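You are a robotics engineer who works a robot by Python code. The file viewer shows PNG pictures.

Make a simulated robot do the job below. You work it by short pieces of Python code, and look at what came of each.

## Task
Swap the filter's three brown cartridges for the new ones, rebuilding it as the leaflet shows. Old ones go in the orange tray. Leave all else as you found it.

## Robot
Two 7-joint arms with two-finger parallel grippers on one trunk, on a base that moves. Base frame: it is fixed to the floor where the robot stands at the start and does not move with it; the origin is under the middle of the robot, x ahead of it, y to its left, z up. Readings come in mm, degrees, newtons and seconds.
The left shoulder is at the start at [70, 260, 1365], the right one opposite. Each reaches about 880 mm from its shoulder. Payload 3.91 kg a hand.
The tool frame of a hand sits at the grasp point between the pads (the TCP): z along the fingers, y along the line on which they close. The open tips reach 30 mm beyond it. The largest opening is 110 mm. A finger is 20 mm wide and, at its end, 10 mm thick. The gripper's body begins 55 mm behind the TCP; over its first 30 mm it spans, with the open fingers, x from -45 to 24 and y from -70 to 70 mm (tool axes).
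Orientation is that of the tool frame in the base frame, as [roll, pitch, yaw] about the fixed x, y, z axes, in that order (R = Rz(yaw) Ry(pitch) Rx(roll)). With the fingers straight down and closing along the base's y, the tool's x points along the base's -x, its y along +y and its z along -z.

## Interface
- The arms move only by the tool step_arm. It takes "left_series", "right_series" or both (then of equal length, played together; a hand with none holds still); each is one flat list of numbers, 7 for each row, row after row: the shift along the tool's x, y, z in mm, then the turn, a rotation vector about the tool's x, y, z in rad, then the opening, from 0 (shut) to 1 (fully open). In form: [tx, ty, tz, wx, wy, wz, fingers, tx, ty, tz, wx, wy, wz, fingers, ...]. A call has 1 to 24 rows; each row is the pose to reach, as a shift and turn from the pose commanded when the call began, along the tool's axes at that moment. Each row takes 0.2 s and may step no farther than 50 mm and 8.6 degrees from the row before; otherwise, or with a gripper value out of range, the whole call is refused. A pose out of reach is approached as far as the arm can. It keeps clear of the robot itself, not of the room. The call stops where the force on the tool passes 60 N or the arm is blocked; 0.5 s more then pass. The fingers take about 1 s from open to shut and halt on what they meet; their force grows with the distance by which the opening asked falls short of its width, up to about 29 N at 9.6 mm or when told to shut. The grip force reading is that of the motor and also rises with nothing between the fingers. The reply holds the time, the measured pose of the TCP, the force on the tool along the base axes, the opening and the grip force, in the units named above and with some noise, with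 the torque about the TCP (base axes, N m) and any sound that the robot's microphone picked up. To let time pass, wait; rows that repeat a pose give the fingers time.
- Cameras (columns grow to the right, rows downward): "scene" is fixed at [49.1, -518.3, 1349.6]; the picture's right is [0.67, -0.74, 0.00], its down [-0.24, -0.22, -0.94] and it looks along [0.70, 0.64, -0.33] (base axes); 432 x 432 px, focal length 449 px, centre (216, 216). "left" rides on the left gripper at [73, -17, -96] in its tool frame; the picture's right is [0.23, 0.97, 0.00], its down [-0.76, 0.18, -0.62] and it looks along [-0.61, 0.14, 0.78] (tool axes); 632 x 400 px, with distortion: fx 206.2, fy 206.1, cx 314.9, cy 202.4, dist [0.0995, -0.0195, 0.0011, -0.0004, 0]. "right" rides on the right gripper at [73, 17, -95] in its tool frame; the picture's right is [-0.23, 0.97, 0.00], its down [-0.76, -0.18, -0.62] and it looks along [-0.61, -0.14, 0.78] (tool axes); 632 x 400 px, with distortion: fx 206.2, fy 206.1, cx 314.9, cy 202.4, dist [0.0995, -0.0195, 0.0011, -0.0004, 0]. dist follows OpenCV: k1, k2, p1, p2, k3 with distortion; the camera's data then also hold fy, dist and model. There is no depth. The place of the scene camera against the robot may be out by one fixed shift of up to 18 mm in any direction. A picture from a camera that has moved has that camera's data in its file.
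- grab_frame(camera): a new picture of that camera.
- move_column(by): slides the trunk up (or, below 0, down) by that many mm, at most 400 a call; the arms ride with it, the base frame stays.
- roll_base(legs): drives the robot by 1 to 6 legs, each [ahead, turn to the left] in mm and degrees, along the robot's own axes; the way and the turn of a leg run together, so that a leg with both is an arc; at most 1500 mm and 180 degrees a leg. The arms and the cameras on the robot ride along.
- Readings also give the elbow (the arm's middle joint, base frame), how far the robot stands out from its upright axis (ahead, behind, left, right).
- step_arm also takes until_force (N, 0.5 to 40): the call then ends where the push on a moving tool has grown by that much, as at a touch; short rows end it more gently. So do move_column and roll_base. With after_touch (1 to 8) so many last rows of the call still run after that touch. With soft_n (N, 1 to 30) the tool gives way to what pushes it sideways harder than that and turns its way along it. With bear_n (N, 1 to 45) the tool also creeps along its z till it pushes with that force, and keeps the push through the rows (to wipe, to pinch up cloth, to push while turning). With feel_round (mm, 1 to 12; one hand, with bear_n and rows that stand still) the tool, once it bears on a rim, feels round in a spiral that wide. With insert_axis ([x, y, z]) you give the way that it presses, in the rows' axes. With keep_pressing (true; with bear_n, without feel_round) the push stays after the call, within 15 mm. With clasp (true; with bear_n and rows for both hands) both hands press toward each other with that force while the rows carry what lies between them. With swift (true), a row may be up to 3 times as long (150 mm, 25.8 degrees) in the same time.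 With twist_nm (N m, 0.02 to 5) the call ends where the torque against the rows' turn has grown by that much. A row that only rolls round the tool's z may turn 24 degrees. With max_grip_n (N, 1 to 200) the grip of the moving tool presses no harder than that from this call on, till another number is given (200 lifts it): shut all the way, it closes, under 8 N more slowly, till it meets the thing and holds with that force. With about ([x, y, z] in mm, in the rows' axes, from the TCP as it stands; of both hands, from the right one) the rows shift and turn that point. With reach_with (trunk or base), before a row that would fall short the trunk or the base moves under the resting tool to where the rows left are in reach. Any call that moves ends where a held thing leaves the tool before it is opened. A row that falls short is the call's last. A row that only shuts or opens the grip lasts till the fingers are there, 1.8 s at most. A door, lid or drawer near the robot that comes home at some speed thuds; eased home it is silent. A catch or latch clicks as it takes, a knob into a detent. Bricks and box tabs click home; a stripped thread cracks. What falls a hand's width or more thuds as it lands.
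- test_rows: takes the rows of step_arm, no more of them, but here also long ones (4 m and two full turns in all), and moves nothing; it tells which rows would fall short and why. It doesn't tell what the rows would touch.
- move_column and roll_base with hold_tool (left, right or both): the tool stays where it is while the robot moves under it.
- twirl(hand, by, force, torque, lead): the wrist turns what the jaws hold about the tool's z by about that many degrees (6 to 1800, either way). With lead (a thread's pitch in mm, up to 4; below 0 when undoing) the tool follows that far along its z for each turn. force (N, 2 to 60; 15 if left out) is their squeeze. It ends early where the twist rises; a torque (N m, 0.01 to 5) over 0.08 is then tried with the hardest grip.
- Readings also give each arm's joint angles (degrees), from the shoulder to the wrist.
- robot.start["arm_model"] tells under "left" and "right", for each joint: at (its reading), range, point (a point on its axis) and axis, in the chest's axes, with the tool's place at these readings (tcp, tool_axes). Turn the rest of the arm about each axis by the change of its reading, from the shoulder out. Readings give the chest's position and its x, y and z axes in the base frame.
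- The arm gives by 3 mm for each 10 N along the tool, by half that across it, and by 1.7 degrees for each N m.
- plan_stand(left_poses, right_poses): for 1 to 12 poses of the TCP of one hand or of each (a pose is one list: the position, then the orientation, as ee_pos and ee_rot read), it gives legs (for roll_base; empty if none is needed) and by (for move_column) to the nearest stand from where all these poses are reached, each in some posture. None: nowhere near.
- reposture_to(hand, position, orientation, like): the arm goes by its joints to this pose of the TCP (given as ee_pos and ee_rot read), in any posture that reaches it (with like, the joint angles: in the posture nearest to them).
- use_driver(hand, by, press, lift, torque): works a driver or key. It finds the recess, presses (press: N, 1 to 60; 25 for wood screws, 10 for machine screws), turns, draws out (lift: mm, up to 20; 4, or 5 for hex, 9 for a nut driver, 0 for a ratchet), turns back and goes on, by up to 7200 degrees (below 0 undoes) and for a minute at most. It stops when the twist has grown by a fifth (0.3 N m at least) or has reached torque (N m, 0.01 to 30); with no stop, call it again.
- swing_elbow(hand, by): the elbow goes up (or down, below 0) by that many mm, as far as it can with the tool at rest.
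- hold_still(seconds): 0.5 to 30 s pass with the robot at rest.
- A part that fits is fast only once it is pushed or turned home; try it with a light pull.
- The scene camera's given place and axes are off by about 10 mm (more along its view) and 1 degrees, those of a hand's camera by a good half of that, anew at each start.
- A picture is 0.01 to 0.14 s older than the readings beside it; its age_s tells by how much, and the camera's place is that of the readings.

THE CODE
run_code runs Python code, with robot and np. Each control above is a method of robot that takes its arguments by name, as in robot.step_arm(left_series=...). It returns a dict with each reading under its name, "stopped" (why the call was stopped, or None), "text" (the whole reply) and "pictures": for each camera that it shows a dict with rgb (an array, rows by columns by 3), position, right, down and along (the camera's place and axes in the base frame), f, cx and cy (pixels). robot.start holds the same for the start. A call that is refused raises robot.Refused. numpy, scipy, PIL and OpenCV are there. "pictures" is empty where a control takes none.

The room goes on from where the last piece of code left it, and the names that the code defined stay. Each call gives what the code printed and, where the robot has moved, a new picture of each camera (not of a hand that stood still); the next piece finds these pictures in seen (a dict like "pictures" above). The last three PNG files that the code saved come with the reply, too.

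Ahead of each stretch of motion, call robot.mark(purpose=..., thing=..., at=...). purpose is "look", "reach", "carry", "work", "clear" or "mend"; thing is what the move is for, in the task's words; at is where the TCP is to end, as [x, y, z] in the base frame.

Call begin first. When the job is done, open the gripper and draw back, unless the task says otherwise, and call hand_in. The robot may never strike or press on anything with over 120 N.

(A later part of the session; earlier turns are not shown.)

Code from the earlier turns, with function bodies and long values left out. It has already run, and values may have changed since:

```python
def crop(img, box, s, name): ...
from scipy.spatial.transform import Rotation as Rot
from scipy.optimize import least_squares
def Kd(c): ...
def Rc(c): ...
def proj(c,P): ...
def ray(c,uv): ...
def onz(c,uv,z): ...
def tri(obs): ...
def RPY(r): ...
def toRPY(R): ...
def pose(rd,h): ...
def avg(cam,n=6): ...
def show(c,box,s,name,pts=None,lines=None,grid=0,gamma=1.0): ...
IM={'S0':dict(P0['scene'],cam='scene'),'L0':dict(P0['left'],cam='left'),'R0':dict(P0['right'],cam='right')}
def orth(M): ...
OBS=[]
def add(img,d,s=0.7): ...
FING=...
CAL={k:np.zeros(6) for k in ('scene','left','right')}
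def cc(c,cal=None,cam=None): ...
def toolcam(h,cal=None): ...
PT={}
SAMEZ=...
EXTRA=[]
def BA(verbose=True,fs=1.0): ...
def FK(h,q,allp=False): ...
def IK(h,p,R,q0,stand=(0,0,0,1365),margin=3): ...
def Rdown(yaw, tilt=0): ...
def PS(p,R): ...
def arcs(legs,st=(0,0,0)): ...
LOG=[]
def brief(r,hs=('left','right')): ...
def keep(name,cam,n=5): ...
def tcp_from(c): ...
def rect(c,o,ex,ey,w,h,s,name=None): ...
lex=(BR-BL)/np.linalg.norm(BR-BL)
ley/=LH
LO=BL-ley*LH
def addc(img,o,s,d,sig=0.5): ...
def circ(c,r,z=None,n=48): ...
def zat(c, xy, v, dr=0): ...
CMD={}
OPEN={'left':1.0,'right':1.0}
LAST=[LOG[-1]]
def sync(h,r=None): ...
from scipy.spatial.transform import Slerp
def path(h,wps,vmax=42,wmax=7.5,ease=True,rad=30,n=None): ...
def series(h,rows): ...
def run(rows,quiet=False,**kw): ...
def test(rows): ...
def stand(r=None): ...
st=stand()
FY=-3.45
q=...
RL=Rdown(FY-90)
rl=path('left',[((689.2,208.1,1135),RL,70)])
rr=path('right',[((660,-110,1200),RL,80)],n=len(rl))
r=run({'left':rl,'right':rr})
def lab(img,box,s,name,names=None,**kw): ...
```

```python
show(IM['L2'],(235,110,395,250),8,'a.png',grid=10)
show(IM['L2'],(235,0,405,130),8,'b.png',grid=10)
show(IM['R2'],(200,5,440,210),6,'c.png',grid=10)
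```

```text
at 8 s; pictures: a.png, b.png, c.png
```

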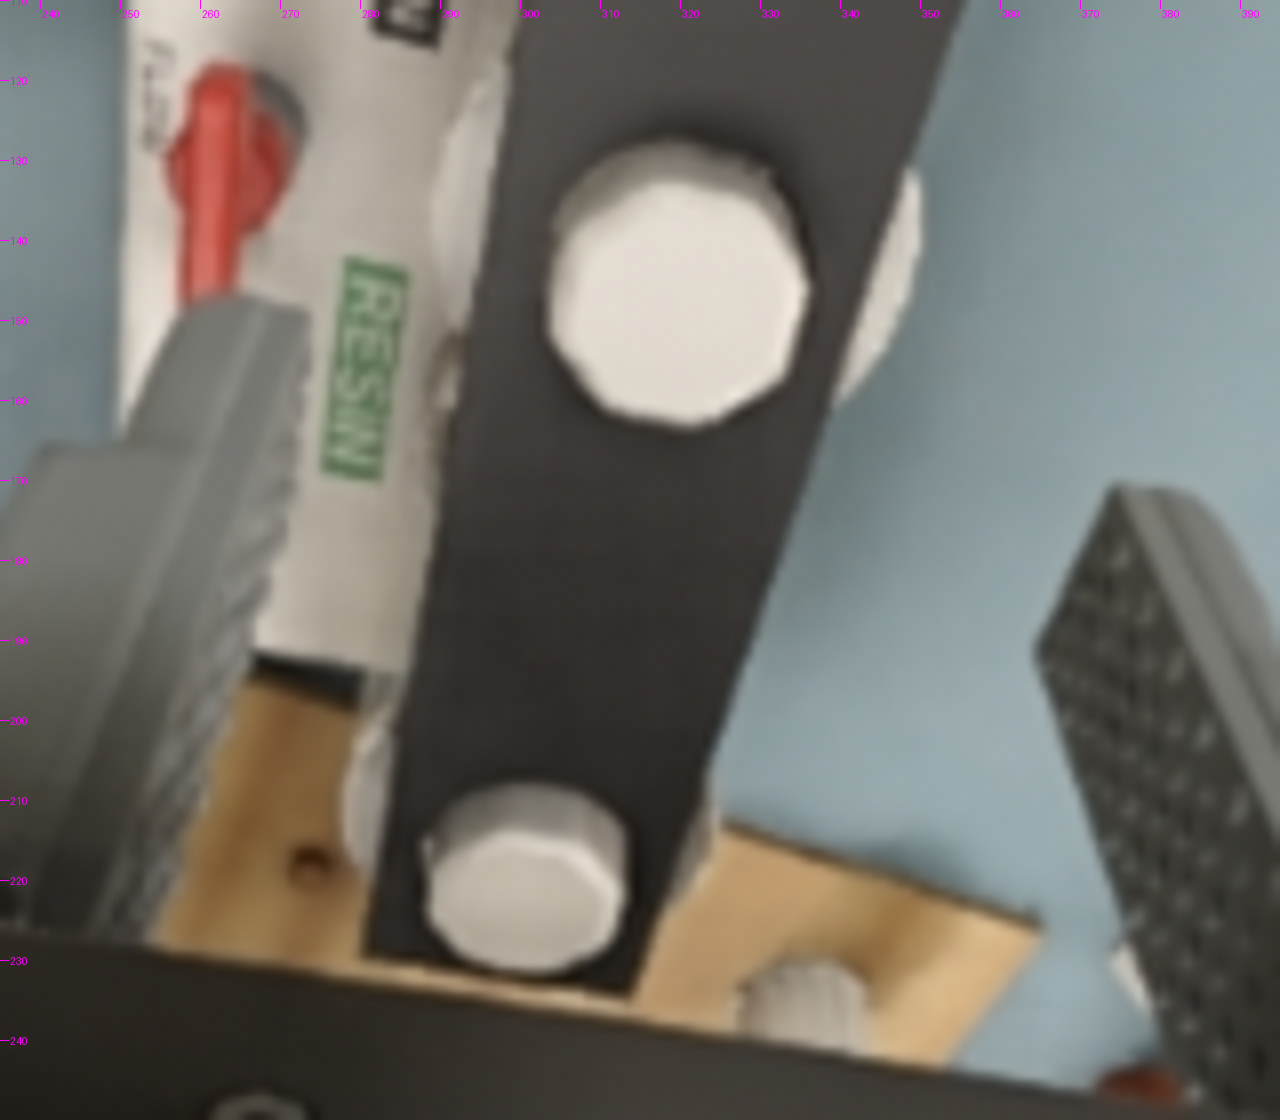

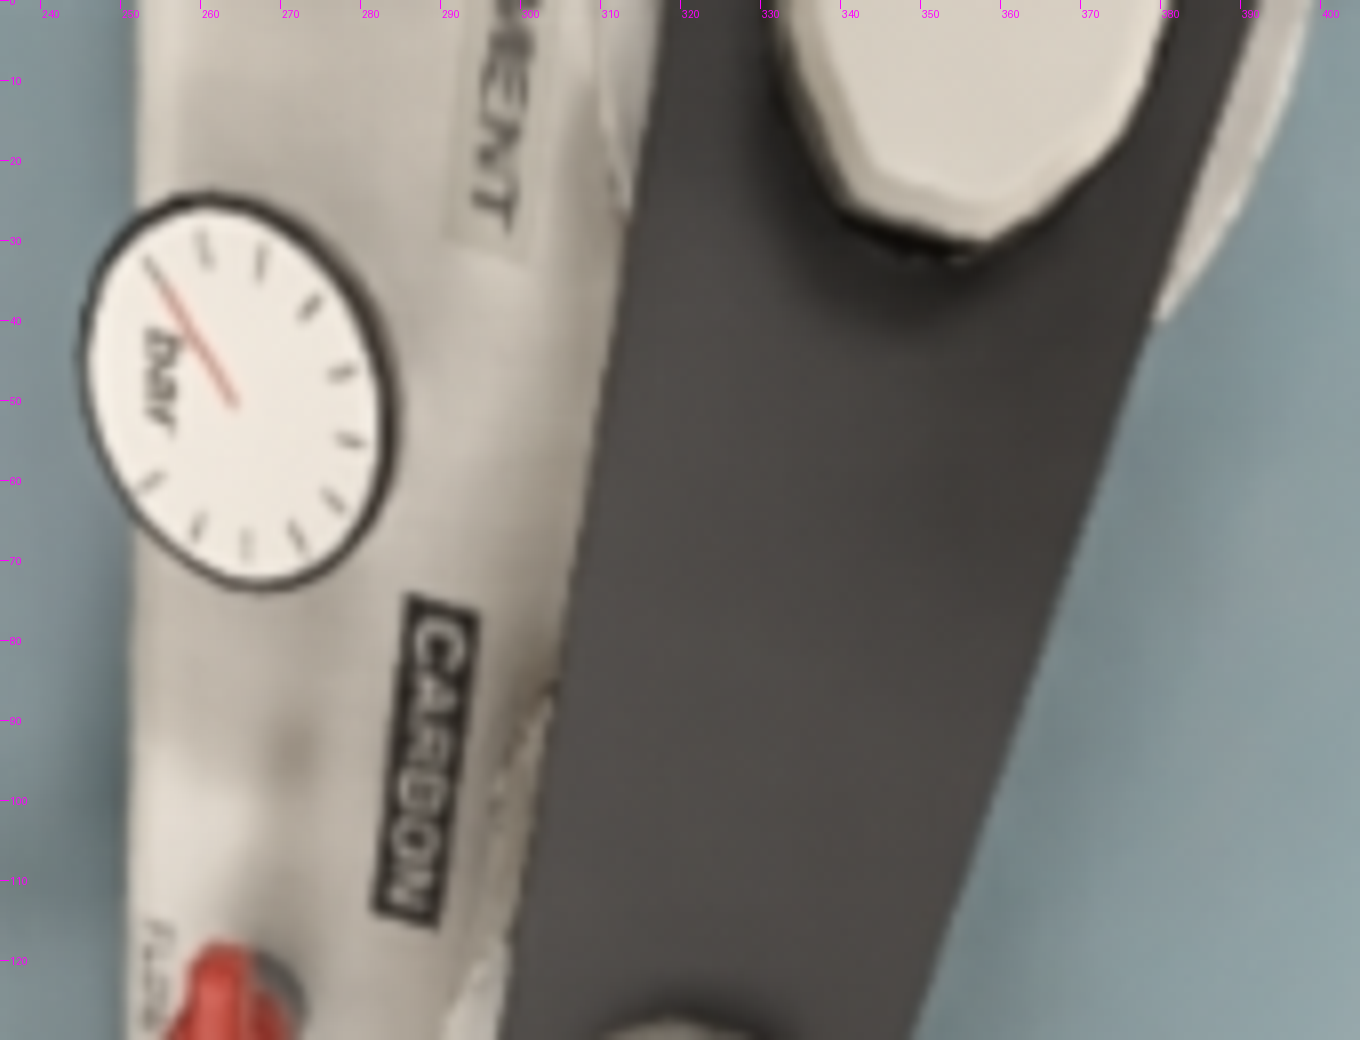

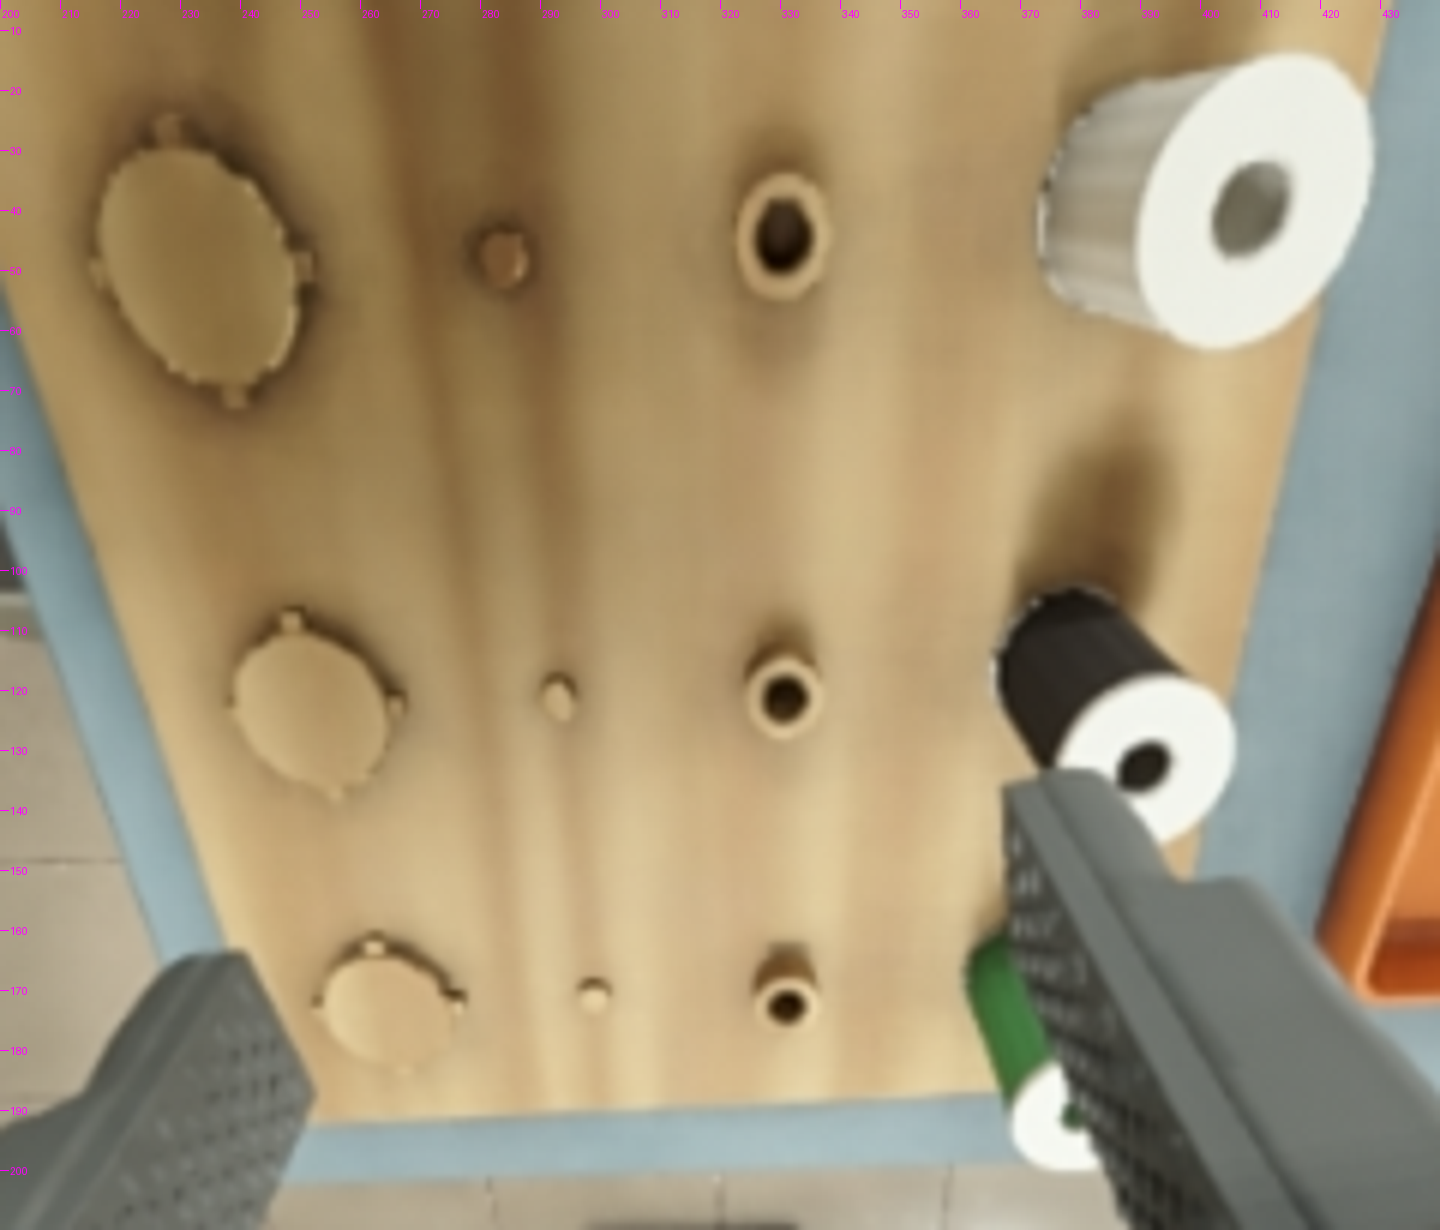

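```python
addc('L2',(235,110),8,{'k2':(681,304),'k3':(524,902),'brFR':(363,955),'brBR':(632,998),'boardc4':(1043,927),'resA':(346,254),'resB':(410,266),'resC':(383,482),'resD':(320,472),'peg1':(313,862)})
OBS[:]=[o for o in OBS if not(o[0]=='L2' and o[1]=='peg1')]
addc('L2',(235,0),8,{'gauge':(236,403),'carA':(406,591),'carB':(481,611),'carC':(439,930),'carD':(372,913)})
addc('L2',(0,0),2.4,{'boardc1':(521,431)},1.0)
addc('R1',(300,60),4.5,{'resA':(308,278),'resB':(311,305),'resC':(191,317),'resD':(189,287),'carA':(543,258),'carB':(535,288),'carC':(411,299),'carD':(415,270)})
addc('R1',(70,0),5,{'boardc4':(1111,1037)})
addc('R2',(200,5),6,{'ped1':(200,270),'ped2':(312,710),'ped3':(388,1012),'peg1':(504,258),'peg2':(558,698),'peg3':(594,998),'sock1':(783,236),'sock2':(785,698),'sock3':(787,1005),'white':(1251,209),'black':(1144,766),'green':(1078,1115)})
SAMEZ+= [['resA','resB','resC','resD','carA','carB','carC','carD']]; SAMEZ[2].append('boardc4')
FING['left']+=[((10,-35.1,30),(235+308/8,110+312/8)),((10,35.1,30),(235+1115/8,110+483/8)),((-10,35.1,30),(235+1032/8,110+652/8))]
FING['right']+=[((10,-40,30),(200+246/6,5+952/6)),((-10,-40,30),(200+318/6,5+1095/6)),((10,40,30),(200+1003/6,5+786/6))]
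SCR={'left':np.array([(185.9,242.7),(267.3,252.5),(429.3,276.3),(492.1,286.7)]),'right':np.array([(84,294),(163.3,281.2),(373.7,249.2),(483.3,236.3)])}
GP=np.array([10,30,0, 24,45,22,-58,-58, 0,0.])  # tip half width, tip z, pad offset; screws x,y1,y2,z1,z2; focal errors
DP={}
def cci(n,cal=None,dp=None,gp=None):
    c=cc(IM[n],cal); d=(dp if dp is not None else DP).get(n)
    if d is not None:
        c['position']=c['position']+d[:3]; c['right'],c['down'],c['along']=Rc(c)@Rot.from_rotvec(np.radians(d[3:])).as_matrix().T
    return c
def BA(verbose=True,only=None):
    global GP
    names=sorted({o[1] for o in OBS}); names=[n for n in names if sum(o[1]==n for o in OBS)>=2]
    ob=[o for o in OBS if o[1] in names]; ix={n:i for i,n in enumerate(names)}
    X0=np.array([PT[n] if n in PT else tri([(cc(IM[o[0]]),o[2]) for o in ob if o[1]==n])[0] for n in names])
    by={}
    for o in ob: by.setdefault(o[0],[]).append(o)
    hi=[n for n in by if IM[n]['cam']!='scene']; k0=28+6*len(hi)
    def un(x): return {'scene':x[:6],'left':x[6:12],'right':x[12:18]},x[18:28],dict(zip(hi,x[28:k0].reshape(-1,6))),x[k0:].reshape(-1,3)
    def fres(h,cal,g):
        T=toolcam(h,cal); Q=np.array([(np.sign(f[0][0])*g[0],f[0][1]+np.sign(f[0][1])*g[2],g[1]) for f in FING[h]])
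        W=np.array([(g[3],-g[4],g[6]),(g[3],-g[5],g[7]),(g[3],g[5],g[7]),(g[3],g[4],g[6])])
        return np.r_[proj(T,Q)-np.array([f[1] for f in FING[h]]),proj(T,W)-SCR[h]]
    def res(x):
        cal,g,dp,X=un(x); r=[]
        for im,oo in by.items():
            r.append(((proj(cci(im,cal,dp),X[[ix[o[1]] for o in oo]])-np.array([o[2] for o in oo]))/np.array([o[3] for o in oo])[:,None]).ravel())
        for h in FING: r.append(fres(h,cal,g).ravel()/0.7); r.append(cal[h]/[5,5,6,.7,.7,.7])
        r.append((g-[10,30,0,24,45,22,-58,-58,0,0])/[.7,.7,.7,3,50,50,20,20,1,1])
        r.append(cal['scene']/[14,14,16,1,1,1])
        for n in hi: r.append(dp[n]/[.8,.8,.8,.12,.12,.12])
        for gz in SAMEZ:
            z=np.array([X[ix[n],2] for n in gz if n in ix])
            if len(z)>1: r.append((z-z.mean())/0.3)
        for e in EXTRA: r.append(np.atleast_1d(e({n:X[ix[n]] for n in names})))
        return np.concatenate(r)
    s=least_squares(res,np.r_[CAL['scene'],CAL['left'],CAL['right'],GP,np.concatenate([DP.get(n,np.zeros(6)) for n in hi]),X0.ravel()],loss='soft_l1',f_scale=1.5,x_scale='jac',max_nfev=25)
    cal,GP,dp,X=un(s.x); CAL.update(cal); DP.update(dp); PT.update({n:X[ix[n]] for n in names})
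    sd=np.sqrt(np.diag(np.linalg.inv(s.jac.T@s.jac)))
    if verbose:
        for i,k in enumerate(cal): print(k,np.round(cal[k],2).tolist(),'sd',np.round(sd[6*i:6*i+6],2).tolist())
        print('GP',GP); print({n:dp[n].round(2).tolist() for n in hi})
        for n in names:
            if only is None or n in only: print(n,X[ix[n]],'sd',sd[k0+3*ix[n]:k0+3+3*ix[n]],' '.join('%s%s'%(o[0],(proj(cci(o[0]),X[ix[n]])[0]-o[2]).round(1)) for o in ob if o[1]==n))
        for h in FING: print(h,fres(h,CAL,GP).round(1).tolist())
BA()
```

```text
scene [-1.75, 10.68, -11.39, 0.93, -0.74, -0.4] sd [2.5, 3.56, 2.89, 0.22, 0.15, 0.19]
left [-5.84, 2.15, -5.21, 0.02, -0.12, -0.22] sd [0.33, 0.61, 1.44, 0.18, 0.12, 0.1]
right [6.45, 7.15, 7.65, -0.47, -0.11, 0.35] sd [0.29, 0.58, 1.32, 0.15, 0.1, 0.09]
GP [  9.5  30.1   1.1  23.4  46.1  25.3 -63.9 -63.9  -0.    0. ]
{'L0': [0.07, -0.16, 0.85, -0.03, -0.04, -0.02], 'L1': [-0.2, -0.45, 0.11, -0.1, 0.04, 0.0], 'R1': [-0.02, 0.85, -1.5, 0.1, 0.0, 0.06], 'R0': [-0.31, -0.16, -0.15, -0.03, 0.06, -0.14], 'L2': [0.42, 0.19, 0.79, -0.02, -0.05, 0.03], 'R2': [0.08, -0.12, -0.37, 0.01, 0.01, 0.1]}
black [ 761.9 -187.   981.2] sd [1.2 1.2 2.1] L0[-1.1 -0.7] S0[-0.  -0.1] R2[ 0.2 -0.3]
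boardc1 [521.2  32.6 884.9] sd [0.9 0.9 2. ] R1[-0.1 -0.1] R0[ 0.1 -0.1] S0[ 0.1 -0.2] L2[ 0.3 -0.2]
boardc2 [ 448.6 -278.6  885. ] sd [1.1 1.3 1.9] R1[ 0.2 -0.1] R0[-0.2 -0.2] S0[ 0.2 -0. ]
boardc4 [850.8 -43.5 884.9] sd [1.7 1.6 2. ] L2[0.1 0.3] R1[ 0.2 -0.3]
brBL [ 715.3  326.2 1057.4] sd [1.  0.8 1.7] L1[0.2 0.1] R1[-0.3 -0.3] L0[ 0.1 -0. ]
brBR [ 703.3   90.3 1057.3] sd [0.9 0.9 1.7] R1[ 0.2 -0.2] S0[0.2 0.1] L2[0.1 0.2]
brFL [ 673.   327.9 1057.2] sd [0.9 0.8 1.7] L1[-0.1 -0.1] R1[ 0.  -0.1] L0[0.2 0.2] R0[0.  0.1] S0[ 0.3 -0.4]
brFR [ 660.6   93.1 1057.3] sd [0.8 0.8 1.7] R1[ 0.2 -0.1] S0[ 0.2 -0.1] L2[-0.   0.1]
carA [641.4 236.2 917.2] sd [0.9 0.9 2.1] L2[ 0. -0.] R1[-0.  -0.1]
carB [653.5 235.7 917.2] sd [0.9 0.9 2.1] L2[-0.1 -0. ] R1[-0.   0.1]
carC [651.  186.1 917.2] sd [0.9 0.9 2.1] L2[-0.  -0.1] R1[-0.1  0.1]
carD [639.  186.6 917.2] sd [0.9 0.9 2.1] L2[0.1 0.1] R1[ 0.1 -0.2]
gauge [622.4 259.  963.3] sd [0.8 0.8 1.9] R1[-0.3  0.2] L0[-0.1 -0.1] R0[-0.2  0.1] S0[-0.1 -0.3] L2[-0.1 -0.3]
green [ 736.9 -289.9  981.2] sd [1.2 1.5 2.1] R1[-0.2 -0.1] S0[-0.  0.] R2[ 0.2 -0.2]
inlet [627.7 352.5 970.5] sd [1.1 1.3 2.2] S0[-0.2  0.3] R1[-0.1 -0.1] L0[ 0.2 -0.2] R0[-0.   0.4]
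k1 [ 693.   301.3 1066.2] sd [0.9 0.8 1.7] L1[-0.3  0.2] R1[0.2 0. ] L0[-0.1  0.4] R0[-0.  -0.4] S0[-0.4  0.2]
k2 [ 688.3  209.7 1066.2] sd [0.8 0.8 1.7] S0[-0.4  0.4] L2[0.1 0.1]
k3 [ 683.   117.3 1066.2] sd [0.8 0.8 1.7] R1[ 0.3 -0.2] L0[-0.4  0.4] S0[-0.1  0.6] L2[ 0. -0.]
lb1 [703.8 445.1 884.9] sd [1.3 1.3 2. ] L1[-0.1 -0.1] R1[0.  0.2] L0[ 0.2 -0. ]
lb2 [777.3 752.8 884.9] sd [2.1 2.8 2. ] L1[-0.  0.] S0[-0.1 -0. ]
leafTR [1020.2  -89.5 1144.9] sd [3.4 2.1 2.8] S0[ 0.2 -0.7] L0[ 0.1 -0.5]
ped1 [560.2 -33.1 897.2] sd [0.9 0.8 1.9] L0[2.1 0.7] R1[-0.5  0.2] R0[ 0.1 -0.3] S0[-0.3 -0.3] R2[-0.1  0.4]
ped2 [ 536.7 -135.3  897.2] sd [0.9 1.  1.9] R1[0.1 0.2] R0[-0.  -0.3] S0[-0.2 -0.1] R2[0.1 0.3]
ped3 [ 513.2 -238.   897.2] sd [1.  1.2 1.9] R1[ 0.1 -0.1] R0[-0.2 -0.1] S0[ 0.1 -0.1] R2[ 0.  -0.2]
peg1 [634.1 -50.4 893.9] sd [0.9 0.9 2.1] R1[-0.1 -0. ] S0[ 0.1 -0.5] R2[-0.1  0. ]
peg2 [ 610.5 -152.2  894. ] sd [1.  1.1 2.1] R1[-0.1  0.1] S0[-0.   0.2] R2[-0.  -0.1]
peg3 [ 586.8 -254.3  894. ] sd [1.1 1.3 2.1] R1[-0.1  0.2] S0[-0.   0.3] R2[-0.  -0.4]
pin [760.2 472.7 991.1] sd [1.4 1.4 2.2] L1[ 0.4 -0.2] R1[0.1 0.5] L0[-0.5 -0.2] S0[0.  0.2]
resA [636.6 144.  917.2] sd [0.9 1.  2.1] L2[0.1 0.4] R1[ 0.4 -0.2]
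resB [648.6 144.8 917.2] sd [1.  0.9 2.1] L2[-0.2 -0.3] R1[-0.3  0.3]
resC [647.   94.7 917.2] sd [1.  1.  2.1] L2[-0.1 -0.1] R1[-0.1  0.1]
resD [633.9  94.4 917.2] sd [1.  1.  2.1] L2[0.2 0.1] R1[ 0.1 -0.2]
sA [818.1 457.2 902. ] sd [1.9 1.5 2.5] L1[-0.  -0.1] L0[0.  0.2]
sB [837.3 534.8 902. ] sd [1.9 1.9 2.5] L1[0.  0.1] L0[ 0.1 -0.2] R0[-0.   0.1] R1[-0.1  0. ]
sC [807.3 624.7 902. ] sd [1.9 2.3 2.5] L1[ 0.1 -0.1] R1[0.  0.1] S0[ 0.3 -0.2]
sD [873.6 685.6 902. ] sd [2.3 2.7 2.5] L1[-0.1  0.2] R1[-0.  -0.2]
sock1 [702.3 -65.6 906.3] sd [1.  0.9 2.1] L0[-0.8  0.7] R1[ 0.1 -0.1] R0[0.3 0.3] S0[-0.2  0. ] R2[-0.   0.2]
sock2 [ 678.6 -168.2  906.3] sd [1.  1.1 2.1] L0[-0.2 -0.4] R1[ 0.1 -0. ] R0[0.2 0.2] S0[0.1 0.2] R2[ 0.  -0.1]
sock3 [ 654.5 -270.6  906.3] sd [1.1 1.3 2.1] R1[0.1 0.1] R0[-0.1  0. ] S0[0.1 0.1] R2[-0.1 -0. ]
tablecL [693.1 799.5 874.6] sd [2.1 4.6 4.7] S0[0.4 0. ] L0[ 1.  -0.2] L1[-0.1 -0. ]
white [785.5 -85.3 981.2] sd [1.1 0.9 2.1] L0[ 0.2 -0.2] R1[ 0.2 -0.1] S0[0.1 0. ] R2[0.  0.1]
left [[0.6, 0.4], [0.1, -0.1], [-0.3, -0.1], [0.1, 0.1], [-0.1, 0.0], [0.3, -0.1], [0.1, -0.3], [-0.3, -0.2], [0.2, 0.2], [-0.4, 0.1]]
right [[0.1, -0.3], [0.5, 0.1], [0.3, 0.1], [0.2, 1.0], [-0.4, -0.2], [-0.4, -0.5], [0.0, 0.2], [-0.3, 0.6], [0.3, 0.0], [-0.2, 0.1], [-0.0, -0.3]]
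at 8 s; pictures: none, as the robot has not moved
```

```python
OFFS={'left':[],'right':[]}
def note_off(h,r,cam=True):
    p,R=pose(r,h); d=[np.r_[p-CMD[h][0],np.degrees(Rot.from_matrix(R@CMD[h][1].T).as_rotvec())]]
    if cam:
        c=dict(robot.grab_frame(camera=h)['pictures'][h],cam=h); p,R=tcp_from(c); d.append(np.r_[p-CMD[h][0],np.degrees(Rot.from_matrix(R@CMD[h][1].T).as_rotvec())])
    OFFS[h]+=d; print('  off',h,[x.round(2).tolist() for x in d])
note_off('left',r); note_off('right',r)
FY=-2.97; RL=Rdown(FY-90-0.2)
robot.mark(purpose='reach',thing='bridge of the filter',at=[688.5,209.5,1081])
r=run({'left':path('left',[((688.6,209.4,1092),RL,49)],vmax=22)})
note_off('left',r)
keep('L3','left'); lab('L3',(200,60,440,260),6,'a.png')
```

```text
off left [[-0.7, -0.1, 1.7, 0.11, 0.09, 0.35], [-0.68, 0.57, -0.28, 0.14, 0.04, 0.16]]
  off right [[0.1, 1.1, 0.3, 0.19, -0.11, -0.25], [0.33, 1.8, 2.01, 0.17, 0.08, -0.14]]
t 9.3 stopped: None
  left [687.6, 208.4, 1093.2] [-179.9, -0.1, 86.9] F [0.0, -0.3, 0.1] M [0.02, -0.02, 0.02] w 48.9 g 0.1 q [109.2, 4.2, -123.7, 95.9, -56.3, 16.0, 81.1]
  > left joints allow a turn about the tool's z of: [260.0, -100.0]
  off left [[-1.0, -1.0, 1.2, 0.11, 0.09, 0.07], [-2.32, -0.57, 0.57, 0.17, 0.08, -0.09]]
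at 9 s; pictures: scene, left, a.png
```

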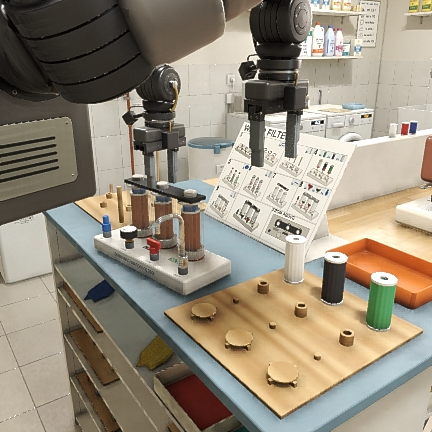

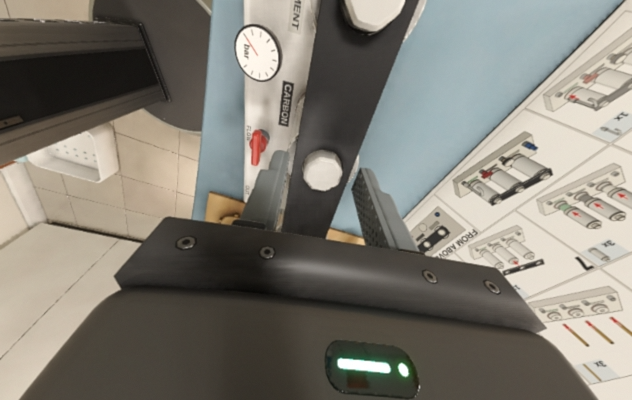

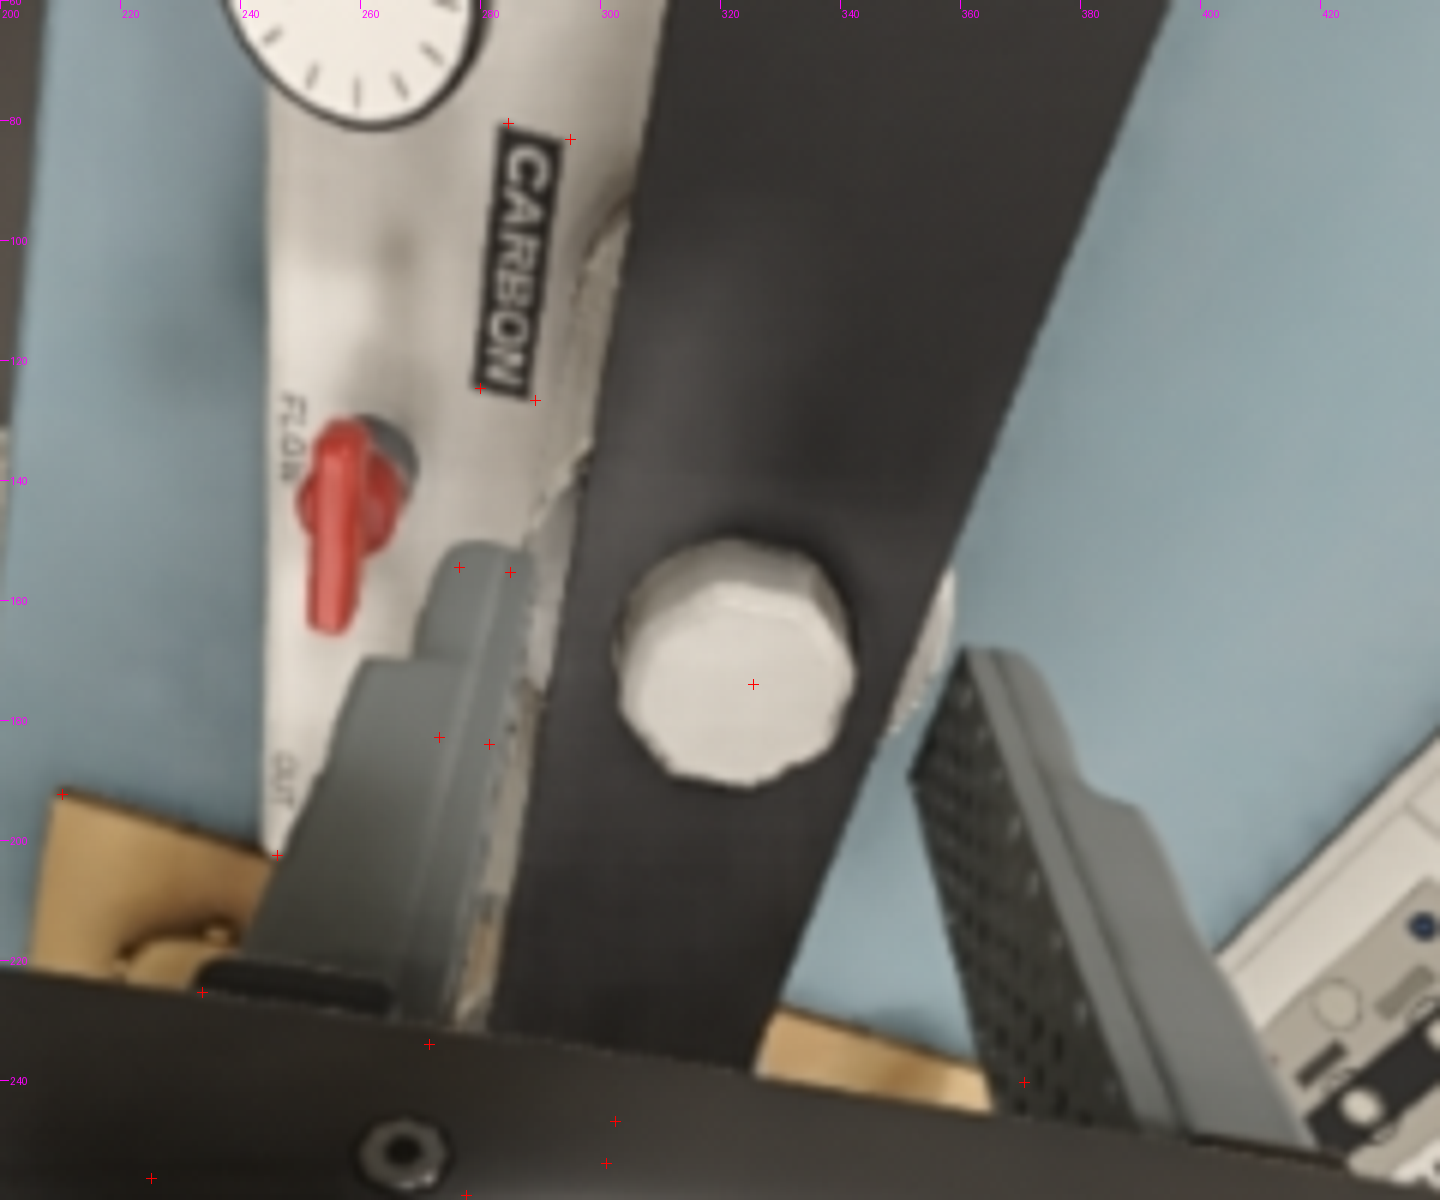

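```python
def intool(h,uv,zt):
    return onz(toolcam(h),uv,zt)
print(intool('left',(322.8,174.3),26.8))
for uv in ((200+667/6,60),(200+490/6,60+1025/6),(200+1172/6,60),(200+755/6,60+1070/6)): print(intool('left',uv,35.7))
print(intool('left',(200+953/6,60+590/6),43))
addc('L3',(200,60),6,{'k2':(737,686),'carA':(500,125),'carB':(563,140),'carC':(527,401),'carD':(473,389),'boardc1':(55,791)})
BA(only=['k1','k2','k3'])
```

```text
[ 0.1  0.3 26.8]
[ 61.3 -21.8  35.7]
[-73.9 -20.7  35.7]
[70.9 22.  35.7]
[-74.9  23.   35.7]
[10.4 26.4 43. ]
scene [-2.01, 10.15, -11.8, 0.95, -0.73, -0.42] sd [2.47, 3.51, 2.82, 0.21, 0.14, 0.19]
left [-5.93, 2.18, -5.56, 0.03, -0.16, -0.2] sd [0.32, 0.6, 1.4, 0.16, 0.12, 0.1]
right [6.48, 7.21, 7.33, -0.47, -0.11, 0.35] sd [0.29, 0.57, 1.29, 0.14, 0.1, 0.09]
GP [  9.5  30.1   1.2  23.4  46.2  25.4 -64.1 -64.1  -0.    0. ]
{'L0': [0.0, -0.21, 0.84, -0.03, -0.03, -0.04], 'L1': [-0.32, -0.49, 0.1, -0.1, 0.05, -0.01], 'R1': [-0.07, 0.91, -1.55, 0.11, 0.01, 0.06], 'R0': [-0.34, -0.1, -0.14, -0.02, 0.07, -0.14], 'L2': [0.04, -0.03, 0.7, -0.03, -0.03, 0.02], 'R2': [-0.04, -0.13, -0.37, 0.01, 0.02, 0.1], 'L3': [0.93, 0.21, 0.07, -0.01, -0.04, 0.07]}
k1 [ 692.6  301.3 1066.5] sd [0.9 0.7 1.6] L1[-0.3  0.1] R1[0.2 0.1] L0[-0.1  0.4] R0[-0.  -0.4] S0[-0.4  0.2]
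k2 [ 687.7  209.6 1066.6] sd [0.7 0.8 1.6] S0[-0.4  0.4] L2[-0.1  0.1] L3[ 0.2 -0. ]
k3 [ 682.6  117.4 1066.6] sd [0.7 0.7 1.6] R1[ 0.3 -0.2] L0[-0.4  0.4] S0[-0.2  0.6] L2[ 0.1 -0. ]
left [[0.6, 0.3], [0.1, -0.1], [-0.4, -0.1], [0.0, 0.1], [-0.1, 0.0], [0.3, -0.1], [0.1, -0.3], [-0.3, -0.2], [0.3, 0.3], [-0.4, 0.1]]
right [[0.2, -0.3], [0.5, 0.1], [0.2, 0.1], [0.2, 1.0], [-0.4, -0.2], [-0.4, -0.4], [0.0, 0.2], [-0.2, 0.5], [0.3, 0.0], [-0.2, 0.0], [-0.0, -0.3]]
at 9 s; pictures: none, as the robot has not moved
```

```python
RL=Rdown(FY-90+0.1)
p0=CMD['left'][0].copy(); p0[0]+=0.5
rows=[(np.array([p0[0],p0[1],z]),RL,47/110) for z in (1088,1085,1083,1081.5,1080,1078.5,1077,1076)]
r=run({'left':rows},until_force=2.5)
c=keep('tmp','left'); print(tcp_from(c)[0]); show(c,(250,120,400,240),8,'a.png',grid=10)
```

```text
t 11.3 stopped: stopped in row 8 (left hand): the force on the tool changed by as much as was asked; the commanded pose now lies on the row's line, as far along as the tool got
  left [690.3, 208.5, 1080.8] [-179.8, -0.1, 87.3] F [-1.2, 0.5, 0.5] M [0.0, 0.0, 0.03] w 46.2 g 0.0 q [107.7, 3.8, -124.1, 94.7, -56.1, 15.2, 80.9]
  > left joints allow a turn about the tool's z of: [260.0, -100.0]
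  > stopped in row 8 (left hand): the force on the tool changed by as much as was asked; the commanded pose now lies on the row's line, as far along as the tool got
[ 689.7  209.5 1081.7]
at 11 s; pictures: scene, left, a.png
```

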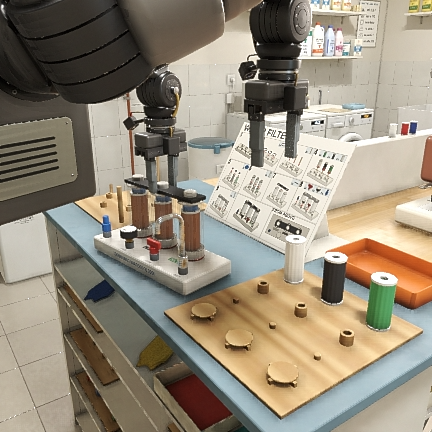

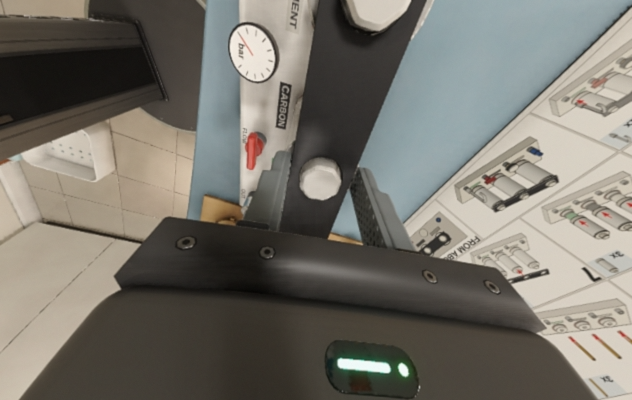

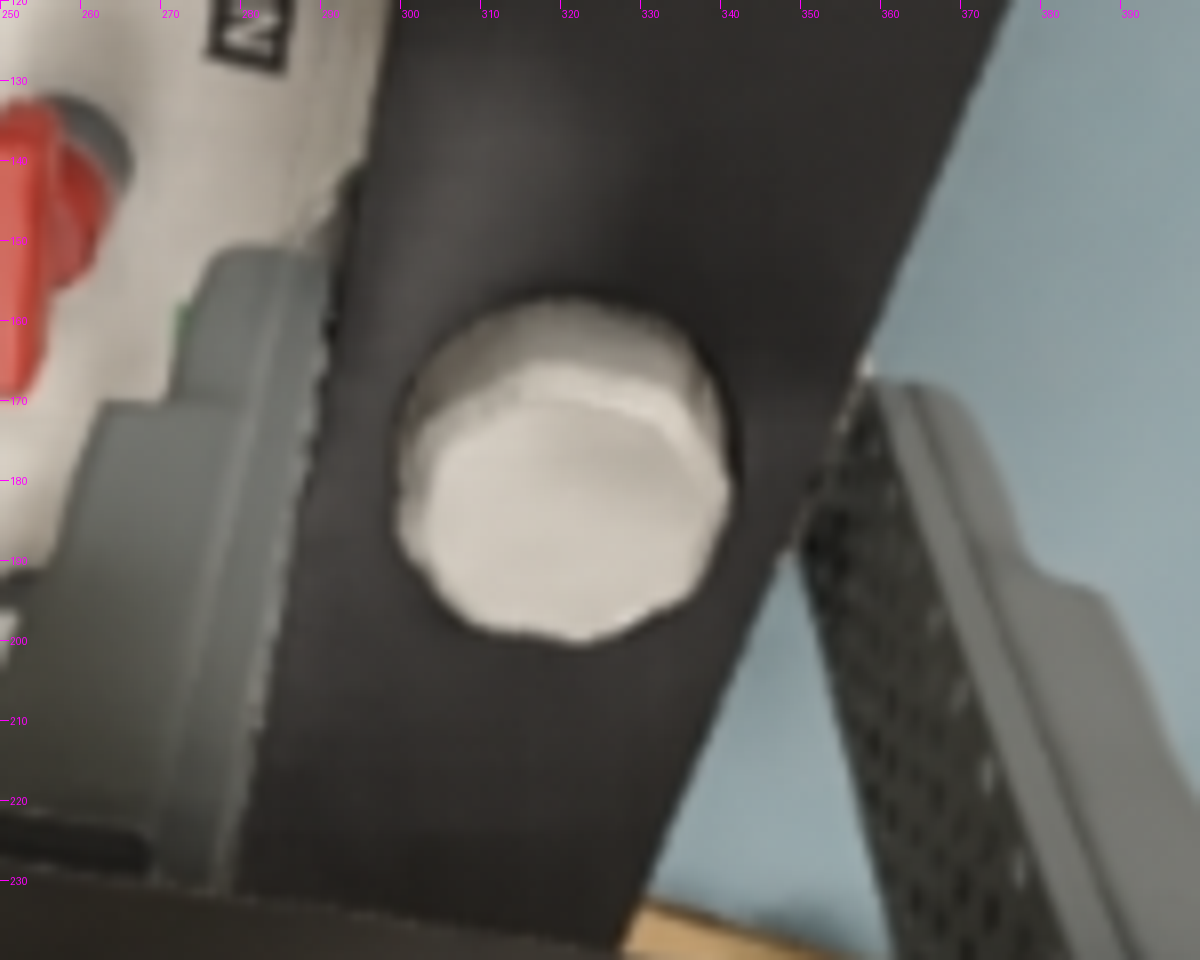

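```python
print(intool('left',(320.6,182.7),14.6))
for uv in ((250+392/8,120),(250+230/8,120+880/8),(250+1012/8,120),(250+622/8,120+945/8)): print(intool('left',uv,23.5))
CMD['left']=(np.array([689.1,209.4,1080.5]),RL)
robot.mark(purpose='work',thing='bridge of the filter',at=[688,209.4,1086])
pg=np.array([688.0,209.4,1080.9])
r=run({'left':[(pg,RL,46/110),(pg,RL,0),(pg,RL,0),(pg,RL,0)]})
keep('Lbr0','left'); S_ref=keep('Sref','scene')
r=run({'left':[(pg+[0,0,z],RL,0) for z in (1.5,3,4,4,4)]})
c=keep('tmp','left'); show(c,(200,60,440,260),5,'a.png',grid=10); show(IM['Lbr0'],(200,60,440,260),5,'b.png',grid=10)
show(keep('tmp','scene'),(85,150,245,305),7,'c.png',grid=10)
```

```text
[ 0.4 -1.8 14.6]
[ 33.9 -23.   23.5]
[-60.5 -23.5  23.5]
[43.8 20.9 23.5]
[-61.2  20.6  23.5]
t 12.3 stopped: None
  left [688.2, 210.8, 1081.0] [-179.9, -0.1, 87.2] F [0.1, 0.4, 0.6] M [-0.06, 0.01, -0.02] w 43.1 g 29.1 q [107.8, 4.1, -124.0, 95.2, -56.2, 15.0, 81.0]
  > left_mean force: [0.05, 0.41, 0.98]
  > right_mean force: [-0.32, -0.01, 0.14]
  > left joints allow a turn about the tool's z of: [260.0, -100.0]
t 13.4 stopped: None
  left [688.0, 209.6, 1084.9] [-179.9, -0.1, 87.2] F [0.4, -0.4, -0.9] M [0.01, -0.01, 0.0] w 43.1 g 29.1 q [108.2, 4.2, -123.7, 95.6, -56.4, 15.1, 81.2]
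  > left_mean force: [-0.29, -0.03, -0.38]
  > right_mean force: [-0.32, 0.18, 0.45]
  > left joints allow a turn about the tool's z of: [260.0, -100.0]
at 13 s; pictures: scene, left, a.png, b.png, c.png
```

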